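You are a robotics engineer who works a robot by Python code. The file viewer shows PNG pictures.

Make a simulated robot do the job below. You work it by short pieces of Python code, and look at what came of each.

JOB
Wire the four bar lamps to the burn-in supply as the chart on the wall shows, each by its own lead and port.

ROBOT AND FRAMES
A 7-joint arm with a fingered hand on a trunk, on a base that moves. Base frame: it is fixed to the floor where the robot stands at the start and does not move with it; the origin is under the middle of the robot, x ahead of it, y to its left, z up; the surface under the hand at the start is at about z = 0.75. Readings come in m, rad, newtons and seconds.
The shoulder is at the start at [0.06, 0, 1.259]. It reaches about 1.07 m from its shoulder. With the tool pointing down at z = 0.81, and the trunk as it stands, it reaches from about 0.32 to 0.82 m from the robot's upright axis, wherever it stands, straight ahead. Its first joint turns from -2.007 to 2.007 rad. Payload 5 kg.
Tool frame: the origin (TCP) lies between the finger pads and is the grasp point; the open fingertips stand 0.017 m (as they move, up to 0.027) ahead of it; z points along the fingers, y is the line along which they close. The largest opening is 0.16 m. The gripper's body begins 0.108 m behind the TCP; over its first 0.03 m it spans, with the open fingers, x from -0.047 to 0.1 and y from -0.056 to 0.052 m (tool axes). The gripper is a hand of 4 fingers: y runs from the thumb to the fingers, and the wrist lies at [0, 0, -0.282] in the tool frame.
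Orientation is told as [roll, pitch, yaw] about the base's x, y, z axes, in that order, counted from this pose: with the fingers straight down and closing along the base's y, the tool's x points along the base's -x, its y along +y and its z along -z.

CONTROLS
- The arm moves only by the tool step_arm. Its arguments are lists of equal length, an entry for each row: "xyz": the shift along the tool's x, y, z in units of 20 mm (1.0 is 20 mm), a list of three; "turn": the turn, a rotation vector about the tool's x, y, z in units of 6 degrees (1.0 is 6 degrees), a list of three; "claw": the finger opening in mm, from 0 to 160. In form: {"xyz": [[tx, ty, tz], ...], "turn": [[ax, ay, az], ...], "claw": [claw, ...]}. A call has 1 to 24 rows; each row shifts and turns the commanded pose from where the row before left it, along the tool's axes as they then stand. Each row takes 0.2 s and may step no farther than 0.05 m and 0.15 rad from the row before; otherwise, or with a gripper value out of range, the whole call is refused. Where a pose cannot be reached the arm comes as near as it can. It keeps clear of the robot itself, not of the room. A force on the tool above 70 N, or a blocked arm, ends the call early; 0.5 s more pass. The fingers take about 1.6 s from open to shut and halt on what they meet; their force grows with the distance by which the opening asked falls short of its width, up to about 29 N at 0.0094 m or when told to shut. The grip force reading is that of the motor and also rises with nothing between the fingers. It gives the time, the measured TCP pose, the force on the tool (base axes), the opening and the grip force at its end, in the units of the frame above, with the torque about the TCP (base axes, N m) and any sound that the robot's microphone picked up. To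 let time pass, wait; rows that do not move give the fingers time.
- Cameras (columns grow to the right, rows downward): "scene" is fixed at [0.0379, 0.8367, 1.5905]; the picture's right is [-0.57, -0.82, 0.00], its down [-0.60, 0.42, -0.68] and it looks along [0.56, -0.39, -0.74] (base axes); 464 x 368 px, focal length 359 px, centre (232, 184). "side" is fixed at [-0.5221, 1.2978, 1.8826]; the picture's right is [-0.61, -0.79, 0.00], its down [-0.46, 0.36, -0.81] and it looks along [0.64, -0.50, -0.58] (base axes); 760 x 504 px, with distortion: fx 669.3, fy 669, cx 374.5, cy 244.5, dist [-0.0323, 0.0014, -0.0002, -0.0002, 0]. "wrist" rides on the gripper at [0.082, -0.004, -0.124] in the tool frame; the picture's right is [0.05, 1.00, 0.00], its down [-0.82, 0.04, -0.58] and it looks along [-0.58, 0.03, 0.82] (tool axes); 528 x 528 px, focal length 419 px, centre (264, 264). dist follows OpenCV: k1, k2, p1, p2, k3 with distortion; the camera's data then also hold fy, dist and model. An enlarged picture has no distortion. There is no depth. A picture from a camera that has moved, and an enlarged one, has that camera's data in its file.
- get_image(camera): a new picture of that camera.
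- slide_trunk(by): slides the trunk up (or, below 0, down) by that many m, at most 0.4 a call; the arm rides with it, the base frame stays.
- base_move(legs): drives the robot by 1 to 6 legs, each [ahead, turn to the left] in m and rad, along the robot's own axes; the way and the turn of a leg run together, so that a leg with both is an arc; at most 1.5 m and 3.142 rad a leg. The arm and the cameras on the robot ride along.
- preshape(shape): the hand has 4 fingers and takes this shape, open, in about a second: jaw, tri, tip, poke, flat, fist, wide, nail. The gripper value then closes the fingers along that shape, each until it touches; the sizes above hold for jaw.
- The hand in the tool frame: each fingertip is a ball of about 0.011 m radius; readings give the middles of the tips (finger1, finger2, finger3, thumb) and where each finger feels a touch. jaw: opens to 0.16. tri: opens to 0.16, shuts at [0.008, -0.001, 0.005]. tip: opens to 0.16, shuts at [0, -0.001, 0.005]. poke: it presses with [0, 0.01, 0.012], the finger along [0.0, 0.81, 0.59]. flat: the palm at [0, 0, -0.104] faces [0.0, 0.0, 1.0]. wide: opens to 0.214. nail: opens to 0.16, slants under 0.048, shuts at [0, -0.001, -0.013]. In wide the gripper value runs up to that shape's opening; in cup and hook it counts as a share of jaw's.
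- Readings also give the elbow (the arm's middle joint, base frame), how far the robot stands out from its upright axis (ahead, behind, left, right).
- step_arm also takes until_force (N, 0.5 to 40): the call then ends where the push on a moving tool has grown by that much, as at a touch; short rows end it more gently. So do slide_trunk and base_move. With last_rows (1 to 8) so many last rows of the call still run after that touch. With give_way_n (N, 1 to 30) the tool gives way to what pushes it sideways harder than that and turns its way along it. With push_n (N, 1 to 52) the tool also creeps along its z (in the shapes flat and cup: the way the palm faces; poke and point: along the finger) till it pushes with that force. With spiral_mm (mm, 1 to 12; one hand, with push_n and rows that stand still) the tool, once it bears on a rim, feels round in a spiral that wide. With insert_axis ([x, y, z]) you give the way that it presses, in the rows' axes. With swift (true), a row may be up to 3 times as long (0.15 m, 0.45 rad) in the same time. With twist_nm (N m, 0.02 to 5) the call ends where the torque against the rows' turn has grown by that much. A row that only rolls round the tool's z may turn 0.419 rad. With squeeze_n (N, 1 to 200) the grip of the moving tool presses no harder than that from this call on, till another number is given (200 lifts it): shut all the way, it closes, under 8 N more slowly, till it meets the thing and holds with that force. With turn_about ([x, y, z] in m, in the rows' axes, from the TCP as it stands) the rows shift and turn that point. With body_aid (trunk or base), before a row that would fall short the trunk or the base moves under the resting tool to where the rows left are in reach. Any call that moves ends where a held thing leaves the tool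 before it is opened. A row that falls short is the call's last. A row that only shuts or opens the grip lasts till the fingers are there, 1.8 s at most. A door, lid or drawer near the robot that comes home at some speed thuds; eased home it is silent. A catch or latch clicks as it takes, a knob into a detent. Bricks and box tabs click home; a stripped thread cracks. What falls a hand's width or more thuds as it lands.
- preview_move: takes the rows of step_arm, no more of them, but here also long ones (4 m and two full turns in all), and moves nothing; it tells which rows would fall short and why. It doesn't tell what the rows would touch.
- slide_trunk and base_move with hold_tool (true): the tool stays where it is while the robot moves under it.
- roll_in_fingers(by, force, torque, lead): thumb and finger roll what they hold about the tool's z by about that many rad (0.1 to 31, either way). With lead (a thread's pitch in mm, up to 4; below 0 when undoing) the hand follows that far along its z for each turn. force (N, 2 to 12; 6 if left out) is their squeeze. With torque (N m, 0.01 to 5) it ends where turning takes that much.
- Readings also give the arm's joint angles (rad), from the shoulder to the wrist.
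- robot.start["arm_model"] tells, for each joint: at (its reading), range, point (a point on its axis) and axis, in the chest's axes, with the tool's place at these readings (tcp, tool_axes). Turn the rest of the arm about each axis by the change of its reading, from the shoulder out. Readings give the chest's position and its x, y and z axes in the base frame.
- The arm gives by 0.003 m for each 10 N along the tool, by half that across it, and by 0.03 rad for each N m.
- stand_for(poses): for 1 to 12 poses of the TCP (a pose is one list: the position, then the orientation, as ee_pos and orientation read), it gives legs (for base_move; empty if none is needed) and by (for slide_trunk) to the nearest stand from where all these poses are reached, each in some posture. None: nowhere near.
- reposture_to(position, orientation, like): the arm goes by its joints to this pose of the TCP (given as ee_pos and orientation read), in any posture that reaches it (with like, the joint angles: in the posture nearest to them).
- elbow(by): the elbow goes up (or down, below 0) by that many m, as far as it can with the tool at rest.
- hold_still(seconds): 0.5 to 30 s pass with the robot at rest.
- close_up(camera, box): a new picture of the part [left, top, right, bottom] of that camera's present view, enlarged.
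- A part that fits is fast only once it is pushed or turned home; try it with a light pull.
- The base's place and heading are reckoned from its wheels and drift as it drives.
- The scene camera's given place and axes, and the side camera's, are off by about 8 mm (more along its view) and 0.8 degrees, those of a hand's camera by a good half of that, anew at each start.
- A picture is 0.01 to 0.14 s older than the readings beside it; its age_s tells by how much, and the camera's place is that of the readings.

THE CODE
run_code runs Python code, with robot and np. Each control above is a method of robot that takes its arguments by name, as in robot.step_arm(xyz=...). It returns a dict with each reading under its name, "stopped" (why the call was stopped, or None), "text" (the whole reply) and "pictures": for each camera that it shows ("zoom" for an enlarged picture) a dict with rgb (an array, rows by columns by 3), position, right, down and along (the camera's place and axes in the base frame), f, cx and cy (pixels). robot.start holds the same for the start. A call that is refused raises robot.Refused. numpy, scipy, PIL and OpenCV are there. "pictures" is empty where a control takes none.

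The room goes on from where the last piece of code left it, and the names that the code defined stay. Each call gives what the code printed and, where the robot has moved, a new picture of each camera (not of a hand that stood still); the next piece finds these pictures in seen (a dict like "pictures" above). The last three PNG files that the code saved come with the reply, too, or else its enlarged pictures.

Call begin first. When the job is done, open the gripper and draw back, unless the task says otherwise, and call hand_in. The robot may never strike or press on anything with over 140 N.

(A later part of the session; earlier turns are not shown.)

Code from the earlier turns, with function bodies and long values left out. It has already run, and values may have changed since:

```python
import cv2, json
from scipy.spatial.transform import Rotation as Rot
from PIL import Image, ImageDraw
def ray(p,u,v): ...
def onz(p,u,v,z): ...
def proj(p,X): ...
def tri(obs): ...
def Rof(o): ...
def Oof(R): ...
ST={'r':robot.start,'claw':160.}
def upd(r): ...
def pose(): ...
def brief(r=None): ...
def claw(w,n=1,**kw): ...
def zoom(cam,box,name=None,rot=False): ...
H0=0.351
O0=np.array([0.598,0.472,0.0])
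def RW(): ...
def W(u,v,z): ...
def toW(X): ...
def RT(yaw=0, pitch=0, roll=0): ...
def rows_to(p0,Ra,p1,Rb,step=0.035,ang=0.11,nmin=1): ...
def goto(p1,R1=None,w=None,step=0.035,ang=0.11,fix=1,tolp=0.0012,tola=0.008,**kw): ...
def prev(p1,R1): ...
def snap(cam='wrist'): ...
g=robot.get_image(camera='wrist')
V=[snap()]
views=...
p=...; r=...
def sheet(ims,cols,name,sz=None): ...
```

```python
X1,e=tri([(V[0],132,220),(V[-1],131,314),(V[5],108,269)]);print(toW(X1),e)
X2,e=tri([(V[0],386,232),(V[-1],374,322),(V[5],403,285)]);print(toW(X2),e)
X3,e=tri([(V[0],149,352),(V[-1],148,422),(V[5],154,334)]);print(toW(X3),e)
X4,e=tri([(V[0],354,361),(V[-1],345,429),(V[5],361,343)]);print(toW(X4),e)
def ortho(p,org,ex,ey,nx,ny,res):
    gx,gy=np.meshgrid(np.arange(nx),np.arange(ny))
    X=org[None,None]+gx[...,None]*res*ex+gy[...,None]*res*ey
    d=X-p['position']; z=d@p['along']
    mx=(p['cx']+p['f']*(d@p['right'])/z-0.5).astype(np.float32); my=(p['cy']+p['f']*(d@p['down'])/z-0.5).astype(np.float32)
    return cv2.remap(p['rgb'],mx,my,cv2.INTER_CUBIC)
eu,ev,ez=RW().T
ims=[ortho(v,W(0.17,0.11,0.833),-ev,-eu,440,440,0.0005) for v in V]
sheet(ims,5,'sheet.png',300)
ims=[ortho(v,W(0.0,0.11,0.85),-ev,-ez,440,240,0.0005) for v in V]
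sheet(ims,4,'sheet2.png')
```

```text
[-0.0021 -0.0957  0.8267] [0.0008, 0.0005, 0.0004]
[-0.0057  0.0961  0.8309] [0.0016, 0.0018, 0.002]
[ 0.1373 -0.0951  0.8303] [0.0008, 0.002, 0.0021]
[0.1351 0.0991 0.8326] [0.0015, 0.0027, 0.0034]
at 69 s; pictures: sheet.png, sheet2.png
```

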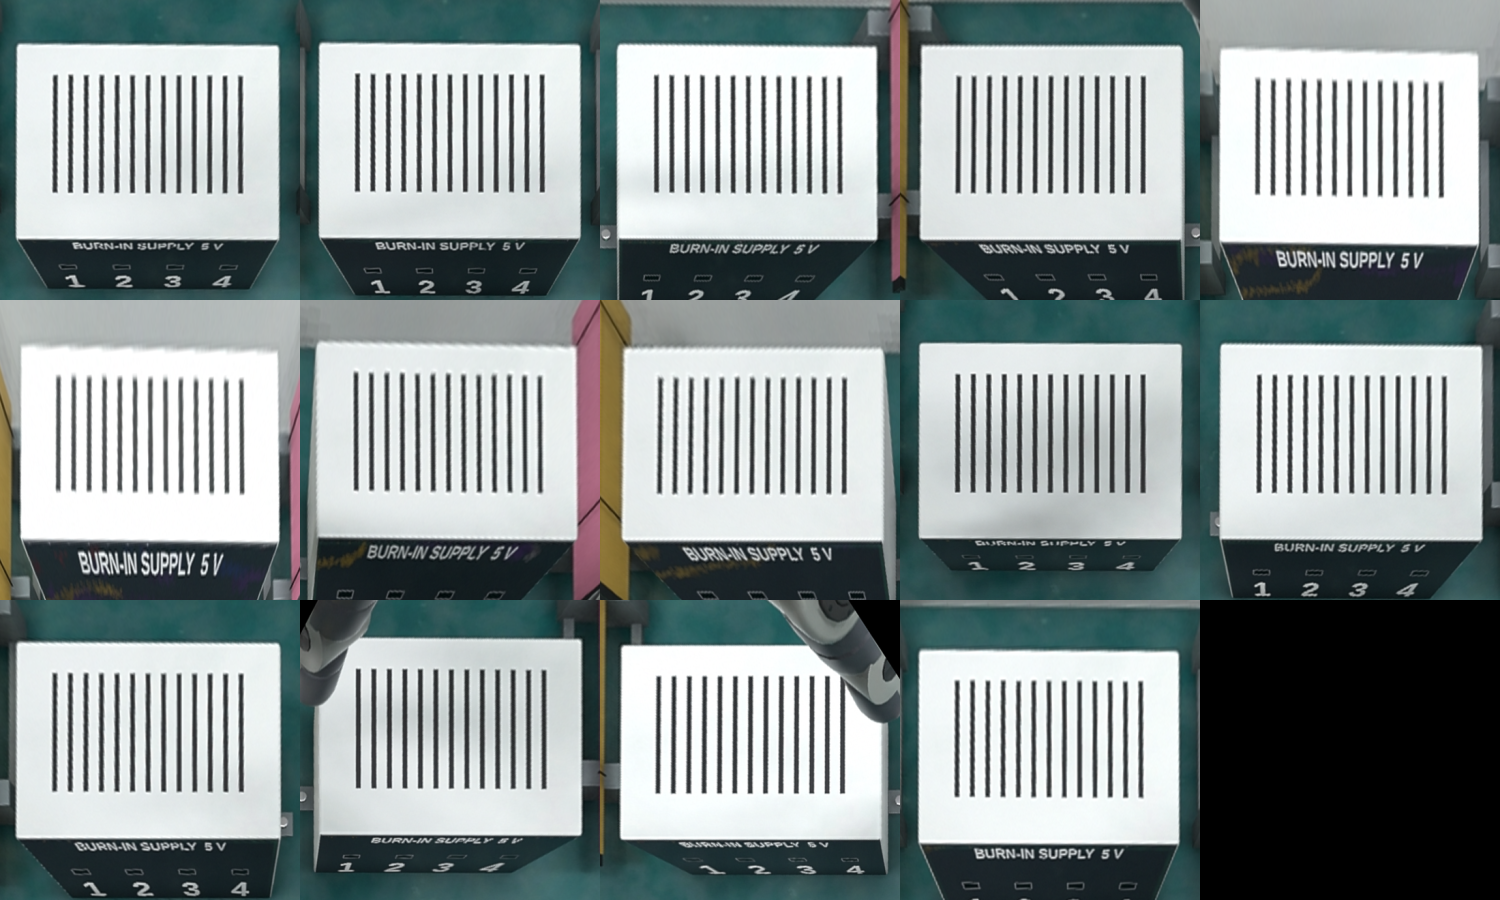

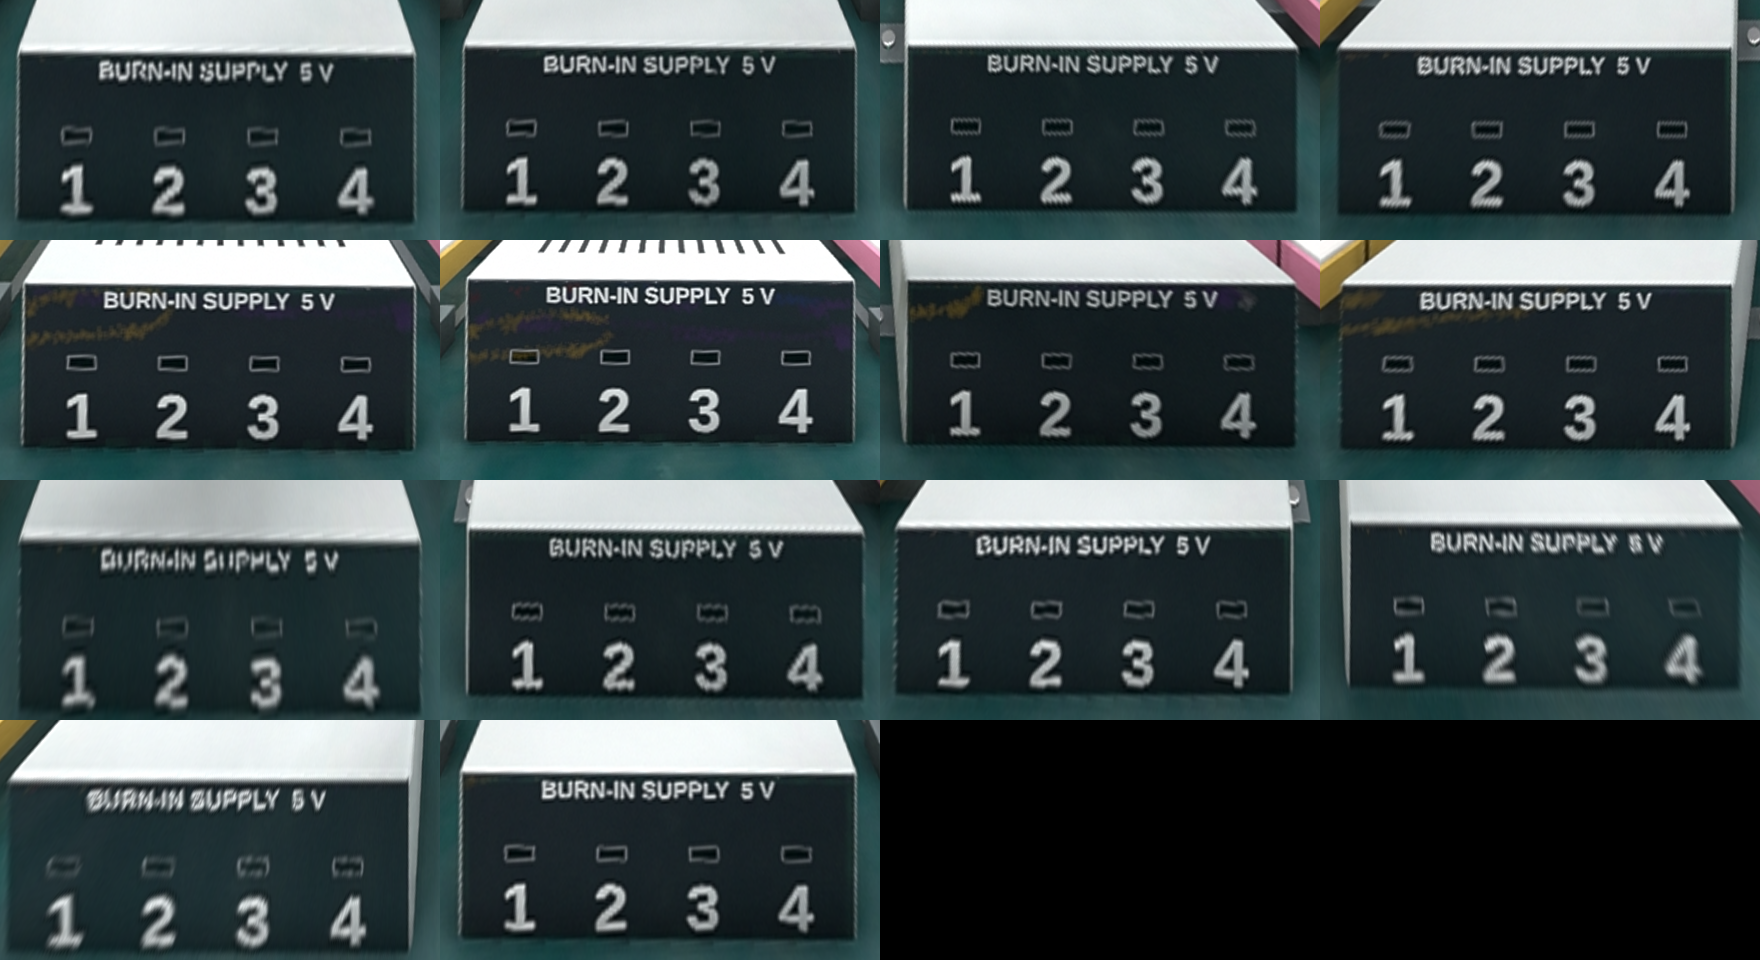

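```python
from scipy.optimize import least_squares
from scipy import ndimage as ndi
def gray(a): return cv2.cvtColor(a,cv2.COLOR_RGB2GRAY).astype(np.float32)
def subpk(c):
    j,i=np.unravel_index(np.argmax(c),c.shape)
    def q(a,b,cc): 
        d=a-2*b+cc; return 0 if d==0 else 0.5*(a-cc)/d
    di=q(c[j,i-1],c[j,i],c[j,i+1]) if 0<i<c.shape[1]-1 else 0
    dj=q(c[j-1,i],c[j,i],c[j+1,i]) if 0<j<c.shape[0]-1 else 0
    return i+di,j+dj,c[j,i]
def match(ref,im,x,y,hw,hh,s,dx=0,dy=0):
    t=ref[y-hh:y+hh+1,x-hw:x+hw+1]
    x0=max(0,x+dx-hw-s);y0=max(0,y+dy-hh-s)
    c=cv2.matchTemplate(im[y0:y+dy+hh+s+1,x0:x+dx+hw+s+1],t,cv2.TM_CCOEFF_NORMED)
    i,j,sc=subpk(c); return x0+i+hw,y0+j+hh,sc
obs=[] # view, id, u, v
res=0.0005
oT=W(0.17,0.11,0.83); oF=W(-0.002,0.11,0.85)
refT=gray(ortho(V[1],oT,-ev,-eu,440,440,res)); refF=gray(ortho(V[5],oF,-ev,-ez,440,260,res))
Image.fromarray(refT.astype(np.uint8)).resize((880,880)).save('a.png');Image.fromarray(refF.astype(np.uint8)).resize((1320,780)).save('b.png')
```

```text
at 69 s; pictures: a.png, b.png
```

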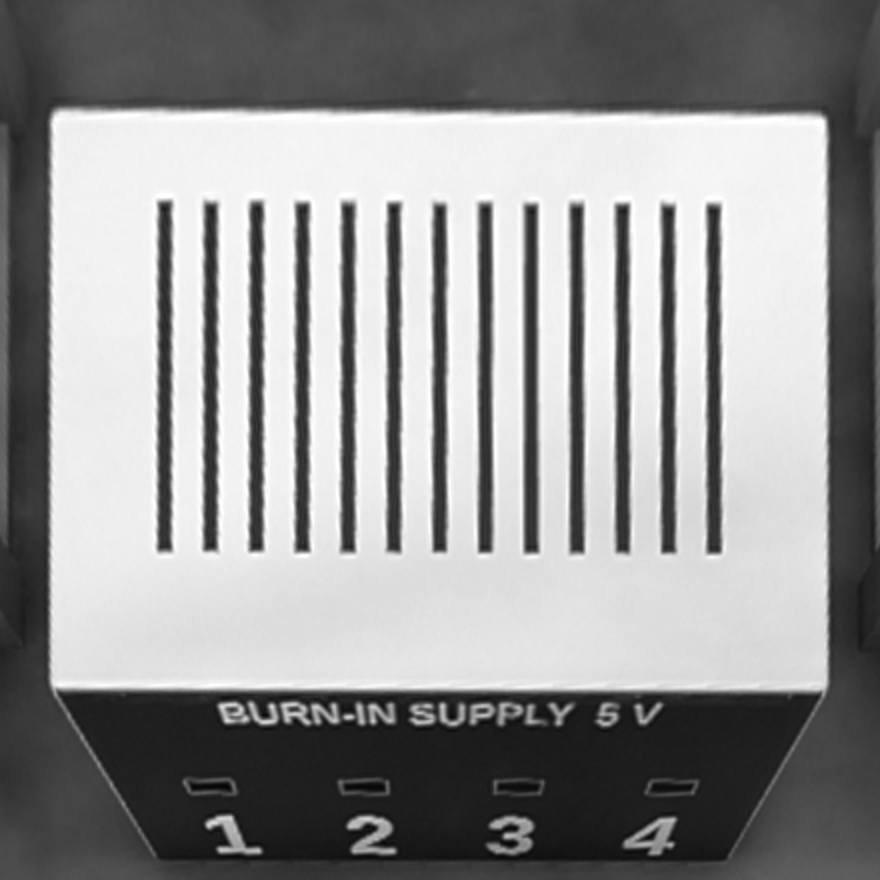

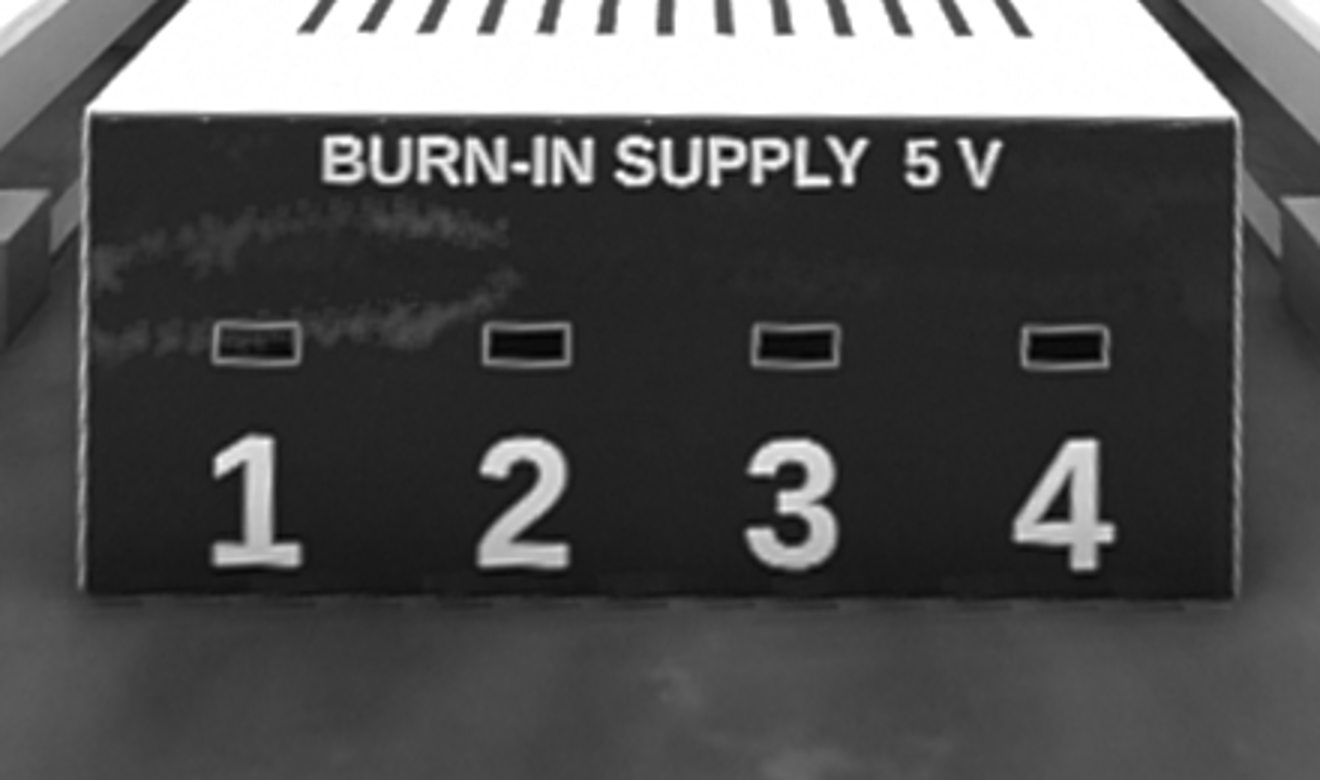

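```python
featT=[(int(round(82.5+22.9*k)),y) for k in (0,3,6,9,12) for y in (101,276)]
featF=[(85,114),(175,114),(265,115),(355,115),(85,167),(175,168),(264,168),(355,168),(122,54),(220,54),(315,55)]
P0=[oT-ev*x*res-eu*y*res for x,y in featT]+[oF-ev*x*res-ez*y*res for x,y in featF]
obs=[]
for vi,v in enumerate(V):
    T=gray(ortho(v,oT,-ev,-eu,440,440,res)); F=gray(ortho(v,oF,-ev,-ez,440,260,res))
    x,y,sc=match(refT,T,220,188,160,105,16); dx=int(round(x-220));dy=int(round(y-188))
    for k,(fx,fy) in enumerate(featT):
        x,y,sc=match(refT,T,fx,fy,11,12,6,dx,dy)
        if sc>0.85: obs.append((vi,k,*proj(v,oT-ev*x*res-eu*y*res)))
    x,y,sc=match(refF,F,220,145,160,50,40); dx=int(round(x-220));dy=int(round(y-145))
    for k,(fx,fy) in enumerate(featF):
        x,y,sc=match(refF,F,fx,fy,20,14 if (k<4 or k>7) else 28,9,dx,dy)
        if sc>0.65: obs.append((vi,k+len(featT),*proj(v,oF-ev*x*res-ez*y*res)))
print(len(obs))
def camR(p): 
    M=np.array([p['right'],p['down'],p['along']]).T; U,_,Vt=np.linalg.svd(M); return U@Vt
cp_nom=np.mean([v['tR'].T@(v['position']-v['tp']) for v in V],0)
cR_nom=Rot.from_matrix([v['tR'].T@camR(v) for v in V]).mean().as_matrix()
print(cp_nom,cR_nom)
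def toolpose(v):  # mean of the two readings
    R2=camR(v)@cR_nom.T
    R=Rot.from_matrix([R2,v['tR']]).mean().as_matrix()
    return 0.5*(v['tp']+v['position']-R@cp_nom),R
ob=np.array(obs); vi_=ob[:,0].astype(int); pi_=ob[:,1].astype(int)
def run(mode):
    TP=[toolpose(v) if mode==0 else (v['tp'],v['tR']) if mode==1 else (v['position']-camR(v)@cR_nom.T@cp_nom,camR(v)@cR_nom.T) for v in V]
    nV=len(V);nP=len(P0)
    def f(x):
        cp=cp_nom+x[:3]; cR=cR_nom@Rot.from_rotvec(x[3:6]).as_matrix()
        d=x[6:6+6*nV].reshape(nV,6); P=np.array(P0)+x[6+6*nV:].reshape(nP,3)
        Rs=np.array([TP[i][1] for i in range(nV)])@Rot.from_rotvec(d[:,3:]).as_matrix(); ps=np.array([TP[i][0] for i in range(nV)])+d[:,:3]
        C=ps+Rs@cp; RC=Rs@cR
        q=np.einsum('nji,nj->ni',RC[vi_],P[pi_]-C[vi_])
        e=264+418.9*q[:,:2]/q[:,2:]-ob[:,2:]
        return np.r_[e.ravel()/0.3,(d[:,:3]/0.0006).ravel(),(d[:,3:]/0.0015).ravel(),x[:3]/0.005,x[3:6]/0.008]
    s=least_squares(f,np.zeros(6+6*nV+3*nP),loss='soft_l1',x_scale=0.001)
    x=s.x; d=x[6:6+6*nV].reshape(nV,6)
    print(mode,'cost',s.cost,'he',x[:6],'px rms',np.sqrt(np.mean(s.fun[:2*len(ob)]**2))*0.3,'pose sd',d.std(0))
    print('  sd',np.sqrt(np.diag(np.linalg.inv(s.jac.T@s.jac)))[:6])
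    return x,np.array(P0)+x[6+6*nV:].reshape(nP,3),d
for m in (1,2,0): x,P,d=run(m)
print(np.array([toW(p) for p in P])); print(d)
```

```text
291
[ 0.0813 -0.0042 -0.124 ] [[ 0.0517 -0.8155 -0.5765]
 [ 0.9987  0.0423  0.0298]
 [ 0.0001 -0.5773  0.8165]]
1 cost 25.658613118264874 he [ 0.0067 -0.0014 -0.0079 -0.0068 -0.0014 -0.006 ] px rms 0.049687240046025524 pose sd [0.0006 0.0005 0.0004 0.0006 0.0005 0.0009]
  sd [0.0017 0.0009 0.0021 0.0017 0.0019 0.0024]
2 cost 23.640251323286634 he [ 0.0059 -0.0014 -0.007  -0.0076 -0.0012 -0.0059] px rms 0.04992519322689519 pose sd [0.0005 0.0004 0.0005 0.0005 0.0007 0.0007]
  sd [0.0015 0.0008 0.0022 0.0017 0.0019 0.0024]
0 cost 17.450364686105317 he [ 0.0064 -0.0015 -0.0077 -0.0072 -0.0013 -0.006 ] px rms 0.048045988354676945 pose sd [0.0004 0.0002 0.0003 0.0005 0.0005 0.0005]
  sd [0.0014 0.0008 0.002  0.0016 0.0019 0.0024]
[[ 0.119   0.0692  0.8351]
 [ 0.0298  0.0688  0.835 ]
 [ 0.1196  0.0341  0.835 ]
 [ 0.03    0.0337  0.835 ]
 [ 0.1199 -0.0011  0.8351]
 [ 0.0301 -0.0014  0.835 ]
 [ 0.1201 -0.0363  0.835 ]
 [ 0.0305 -0.0365  0.835 ]
 [ 0.1203 -0.071   0.8351]
 [ 0.0307 -0.0712  0.835 ]
 [-0.0054  0.0678  0.795 ]
 [-0.0053  0.0219  0.7952]
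 [-0.005  -0.0242  0.7949]
 [-0.0049 -0.0703  0.7951]
 [-0.005   0.0677  0.7678]
 [-0.0049  0.0217  0.7675]
 [-0.0047 -0.0239  0.7677]
 [-0.0046 -0.0705  0.7679]
 [-0.005   0.0492  0.8255]
 [-0.0048 -0.001   0.8257]
 [-0.0046 -0.0497  0.8255]]
[[ 0.0004 -0.0004  0.0001  0.001  -0.0006 -0.0004]
 [-0.0004  0.     -0.0001  0.0003  0.0007 -0.0003]
 [-0.0007  0.0005  0.0004 -0.0008 -0.     -0.0005]
 [ 0.0004 -0.0001  0.0001  0.     -0.0005  0.0005]
 [ 0.0008  0.0003 -0.0003  0.0006  0.0002 -0.0013]
 [-0.0005 -0.0003  0.0003  0.     -0.0001 -0.0001]
 [ 0.0005 -0.0002 -0.0003  0.0004  0.0003  0.0003]
 [-0.0002 -0.0002 -0.0001 -0.0006 -0.0001 -0.    ]
 [-0.0003  0.0001 -0.0002 -0.0006  0.0006  0.0004]
 [ 0.0002  0.0001 -0.     -0.0001 -0.0003  0.0002]
 [ 0.0004 -0.0001 -0.0004  0.0002 -0.0002  0.0006]
 [-0.      0.0002 -0.0004 -0.0001  0.0007 -0.    ]
 [-0.0006  0.0001  0.0004 -0.0002  0.     -0.0003]
 [ 0.0001 -0.0002  0.0007  0.     -0.0009  0.0005]]
at 69 s; pictures: none, as the robot has not moved
```

```python
HE={'p':cp_nom+x[:3],'R':cR_nom@Rot.from_rotvec(x[3:6]).as_matrix()}
PS=P.copy()
def cal(v):
    tp,tR=toolpose(v); q=dict(v); R=tR@HE['R']
    q.update(position=tp+tR@HE['p'],right=R[:,0],down=R[:,1],along=R[:,2],tpm=tp,tRm=tR); q['raw']=v
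    return q
def tcam(v):  # camera in tool frame
    q=dict(v); R=HE['R']; q.update(position=HE['p'],right=R[:,0],down=R[:,1],along=R[:,2]); return q
def zsnap(box):
    p=zoom('wrist',box); p['tp'],p['tR']=pose(); return p
def settle(s=0.5): return upd(robot.hold_still(seconds=s))
def zat(X,half=44,base=None):
    base=base or cal(snap()); u,v=proj(base,X)
    u=min(max(u,half),528-half); v=min(max(v,half),528-half)
    return cal(zsnap([u-half,v-half,u+half,v+half]))
goto(W(-0.09,0.0,0.85),RT(0,35)); settle()
b=cal(snap()); V.append(b['raw'])
z1=zat(W(-0.005,0.022,0.795),44,b); z2=zat(W(-0.005,0.0,0.795),130,b)
sheet([z1['rgb'][::-1,::-1],z2['rgb'][::-1,::-1]],2,'a.png')
for X in [[0.515,0.7216,0.7806],[0.5492,0.6342,0.7758],[0.6701,0.2985,0.7828],[0.6802,0.2328,0.8018]]: print(toW(X))
brief()
```

```text
[0.0079 0.2629 0.7806]
[0.0099 0.1691 0.7758]
[ 0.008  -0.1877  0.7828]
[-0.0051 -0.2529  0.8018]
t 71.6 stop None p [0.5123, 0.4385, 0.8501] o [0.001, -0.612, 0.353] F [0.1, 0.1, -0.6] T [-0.02, 0.02, 0.03] w 0.1597 gf 0.1
    mean force : [-0.04, -0.16, -0.12]
at 72 s; pictures: scene, wrist, side, a.png
```

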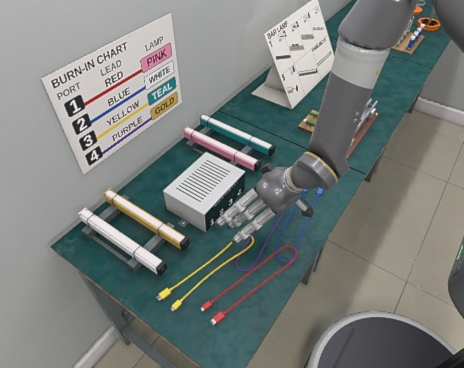

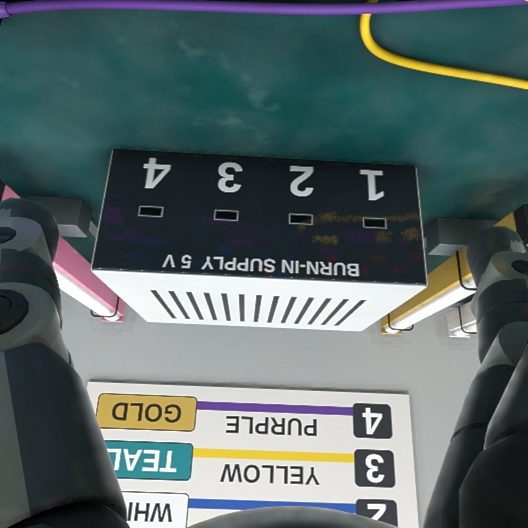

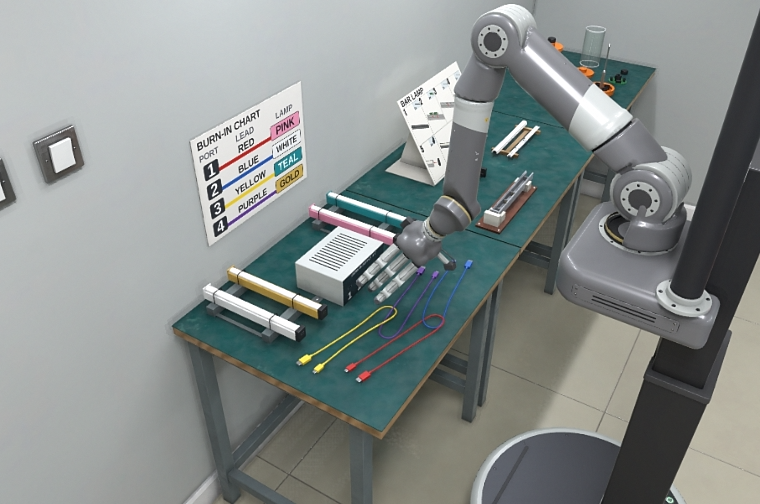

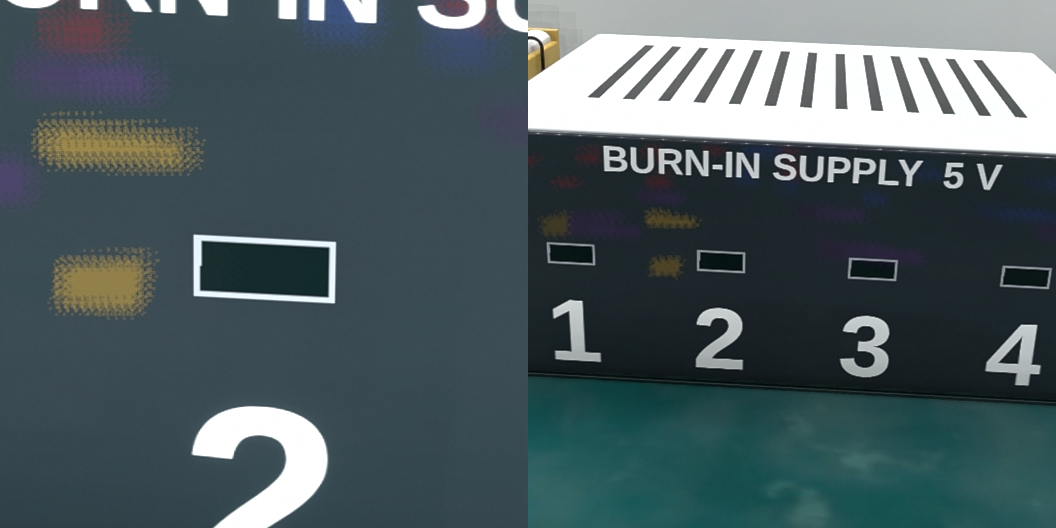

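```python
LP0={'white':(0.008,0.263,0.785),'gold':(0.01,0.169,0.785),'pink':(0.008,-0.18,0.785),'teal':(0.005,-0.26,0.785)}
LV={k:[] for k in LP0}; WV=[]
plan=[(('white','gold'),[((-0.07,0.215,0.85),(0,30,0)),((-0.04,0.26,0.88),(-25,0,0)),((-0.04,0.17,0.88),(25,0,0))]),
      (('pink','teal'),[((-0.04,-0.18,0.88),(-25,0,0)),((-0.04,-0.26,0.88),(25,0,0)),((-0.07,-0.22,0.85),(0,30,0))])]
for names,ps in plan:
    for p,o in ps:
        if names[0]=='pink' and not LV['pink']: goto(W(-0.08,0.0,0.93),RT(0,0),fix=0)
        r=goto(W(*p),RT(*o),fix=0); assert not r['stopped']
        settle(); b=cal(snap()); WV.append(b)
        for n in names: LV[n].append(zat(W(*LP0[n]),44,b))
sheet([z['rgb'] for n in ('white','gold') for z in LV[n]],3,'a.png')
sheet([z['rgb'] for n in ('pink','teal') for z in LV[n]],3,'b.png')
sheet([z['rgb'] for z in WV],3,'c.png')
```

```text
at 87 s; pictures: scene, wrist, side, a.png, b.png, c.png
```

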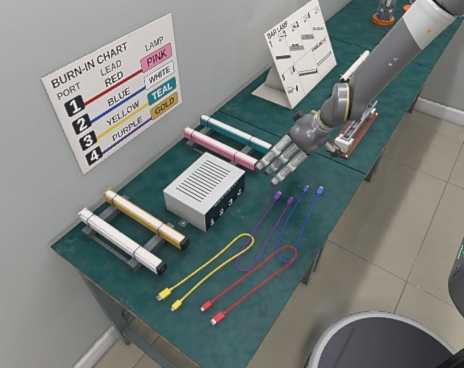

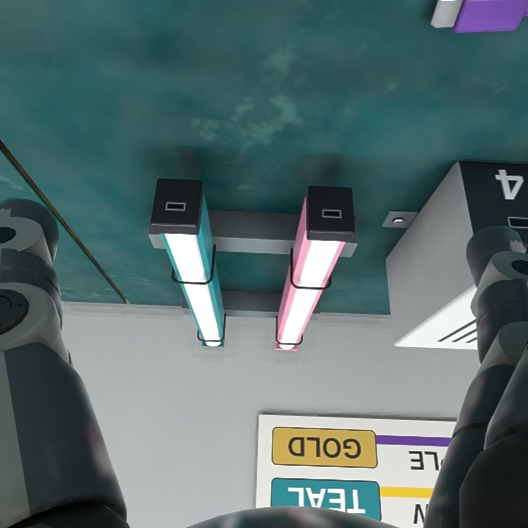

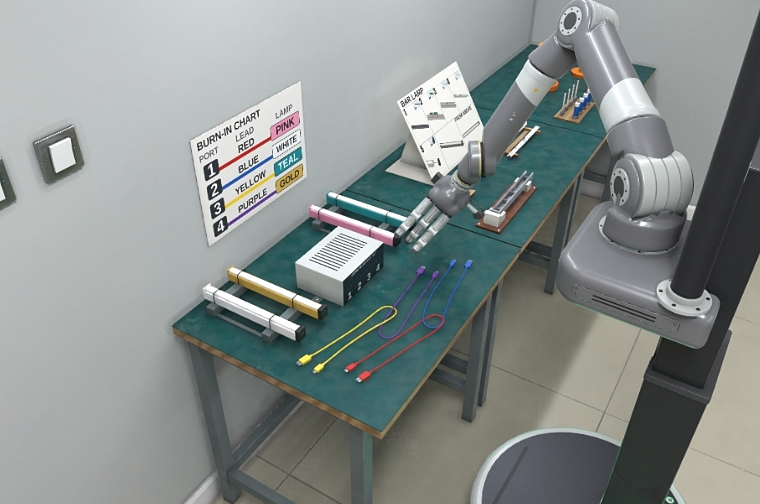

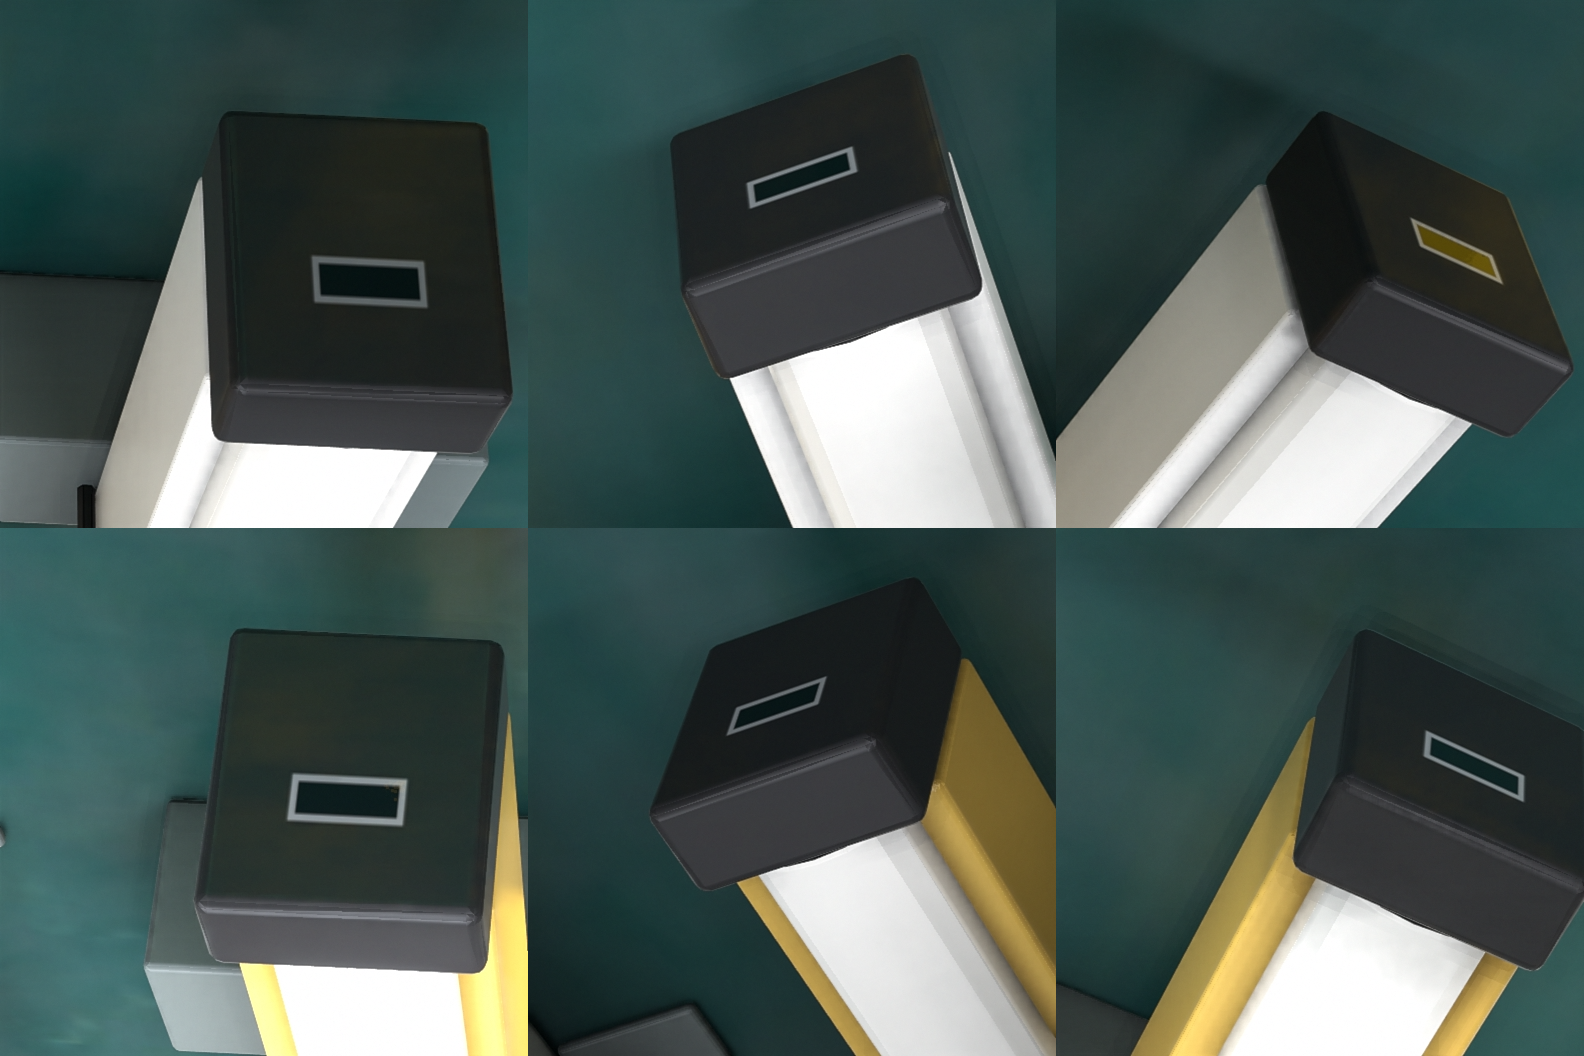

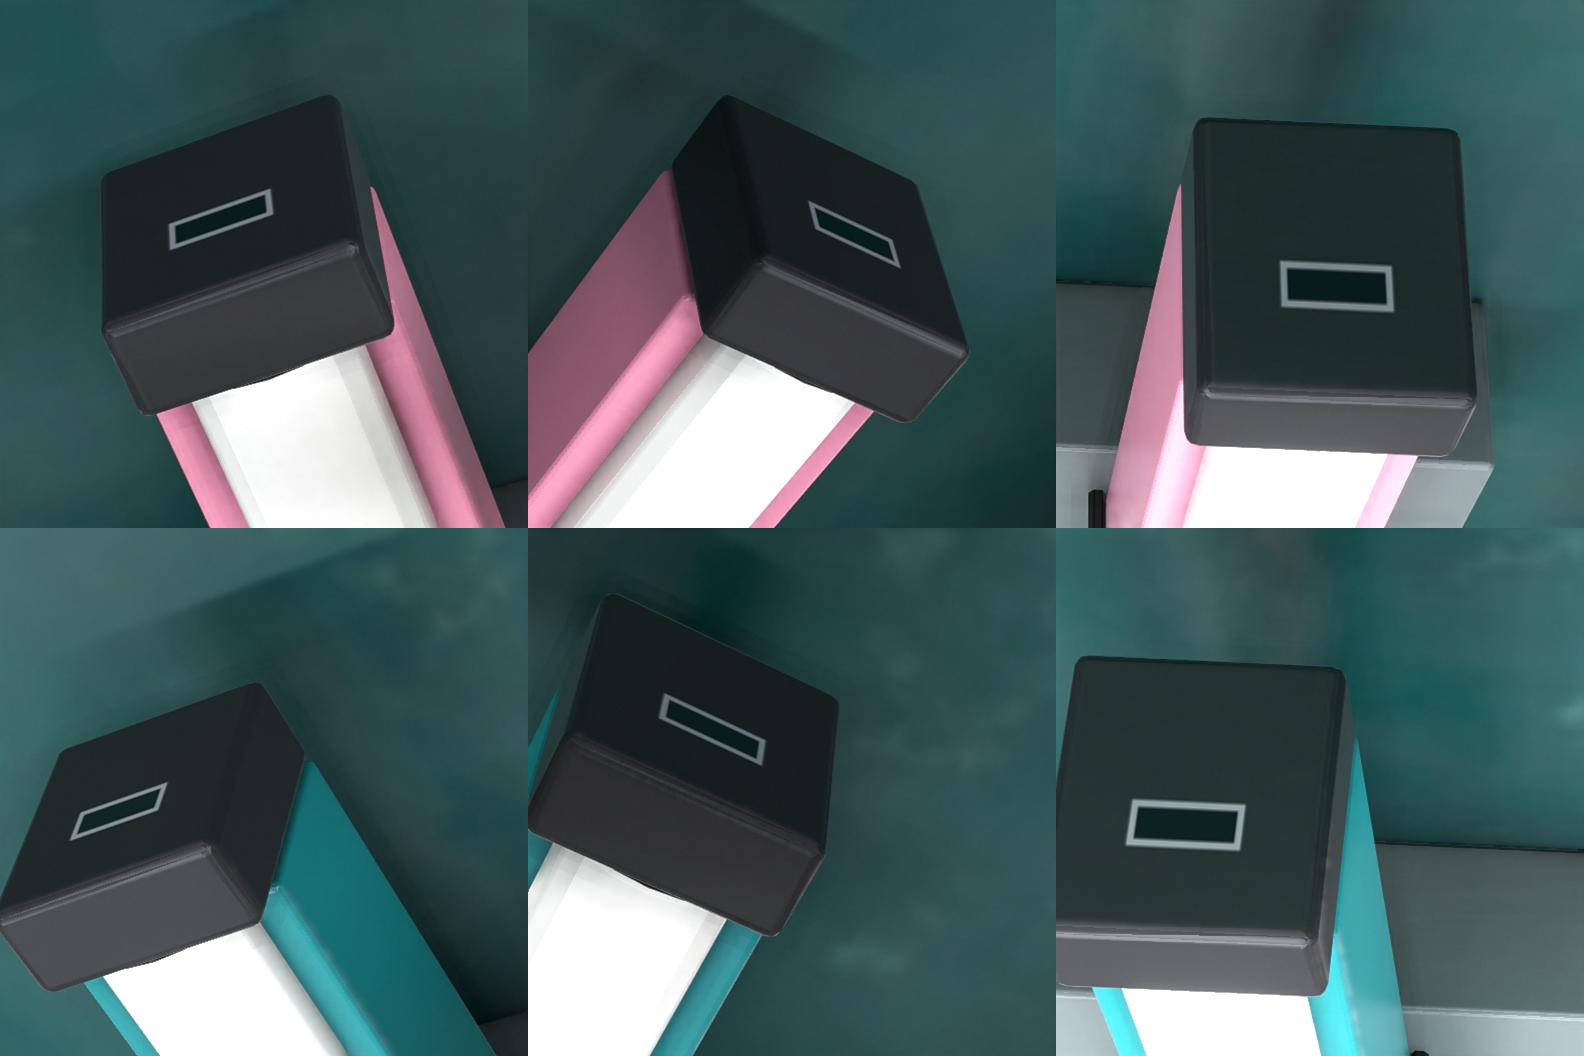

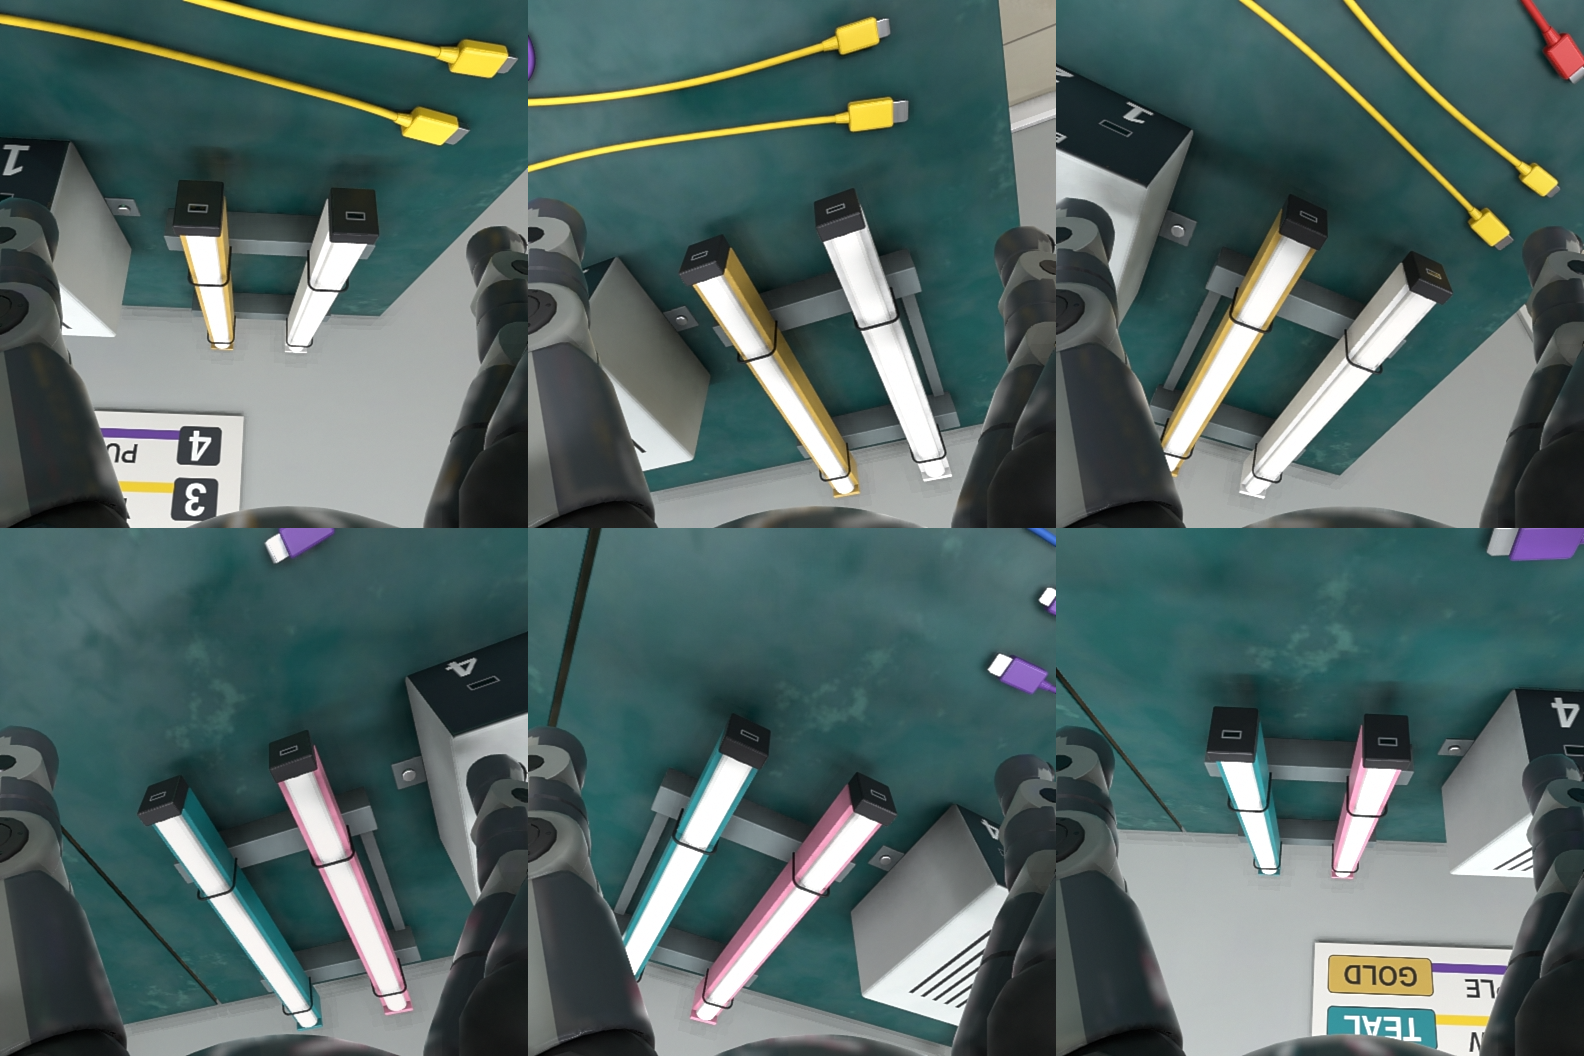

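```python
# outer frame corners TL,TR,BR,BL in each zoom
C={'white':[[(311,255),(426,260),(428,308),(313,303)],[(746-528,182),(853-528,146),(858-528,172),(750-528,209)],[(1410-1056,217),(1495-1056,256),(1503-1056,284),(1418-1056,244)]],
 'gold':[[(291,773-528),(408,779-528),(404,827-528),(287,821-528)],[(735-528,708-528),(827-528,676-528),(819-528,703-528),(726-528,736-528)],[(1425-1056,730-528),(1525-1056,775-528),(1524-1056,802-528),(1424-1056,756-528)]],
 'pink':[[(168,224),(271,188),(273,214),(170,250)],[(808-528,200),(893-528,239),(901-528,268),(815-528,228)],[(1280-1056,260),(1393-1056,265),(1395-1056,312),(1281-1056,307)]],
 'teal':[[(78,814-528),(168,782-528),(160,809-528),(69,841-528)],[(662-528,693-528),(766-528,739-528),(763-528,766-528),(658-528,719-528)],[(1130-1056,798-528),(1246-1056,804-528),(1242-1056,851-528),(1125-1056,846-528)]]}
PORT={}
for n in C:
    pts=[tri([(LV[n][i],*C[n][i][k]) for i in range(3)]) for k in range(4)]
    Q=np.array([toW(p[0]) for p in pts]); PORT[n]=Q.mean(0)
    print(n,Q.mean(0),'w',(Q[1]+Q[2]-Q[0]-Q[3])/2,'h',(Q[3]+Q[2]-Q[0]-Q[1])/2,pts[0][1])
for k in range(4): PORT[k+1]=toW(PS[10+k])
print(PORT)
PV=[]
for p,o in [((-0.09,-0.22,0.86),(0,0,0)),((-0.14,-0.20,0.86),(-60,0,0)),((-0.14,-0.28,0.86),(40,0,0))]:
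    r=goto(W(*p),RT(*o),fix=0); assert not r['stopped']
    settle(); b=cal(snap()); PV.append([b]+[zat(X,50,b) for X in ([0.5547,0.3073,0.758],[0.5161,0.2865,0.758])])
sheet([z['rgb'] for row in PV for z in row],3,'a.png')
```

```text
white [-0.0067  0.2688  0.7957] w [-0.0001  0.011   0.0001] h [ 0.0001 -0.0001  0.0051] [0.0009, 0.0007, 0.0006]
gold [-0.0064  0.1791  0.7959] w [-0.      0.0109 -0.0001] h [-0.      0.0001  0.0052] [0.0007, 0.0007, 0.0005]
pink [-0.0037 -0.181   0.7946] w [-0.0001  0.011   0.    ] h [-0.     -0.      0.0052] [0.0003, 0.0004, 0.0005]
teal [-0.0032 -0.2712  0.7944] w [-0.0001  0.0111 -0.0001] h [-0.      0.0002  0.0052] [0.0003, 0.0003, 0.0003]
{'white': array([-0.0067,  0.2688,  0.7957]), 'gold': array([-0.0064,  0.1791,  0.7959]), 'pink': array([-0.0037, -0.181 ,  0.7946]), 'teal': array([-0.0032, -0.2712,  0.7944]), 1: array([-0.0054,  0.0678,  0.795 ]), 2: array([-0.0053,  0.0219,  0.7952]), 3: array([-0.005 , -0.0242,  0.7949]), 4: array([-0.0049, -0.0703,  0.7951])}
at 96 s; pictures: scene, wrist, side, a.png
```

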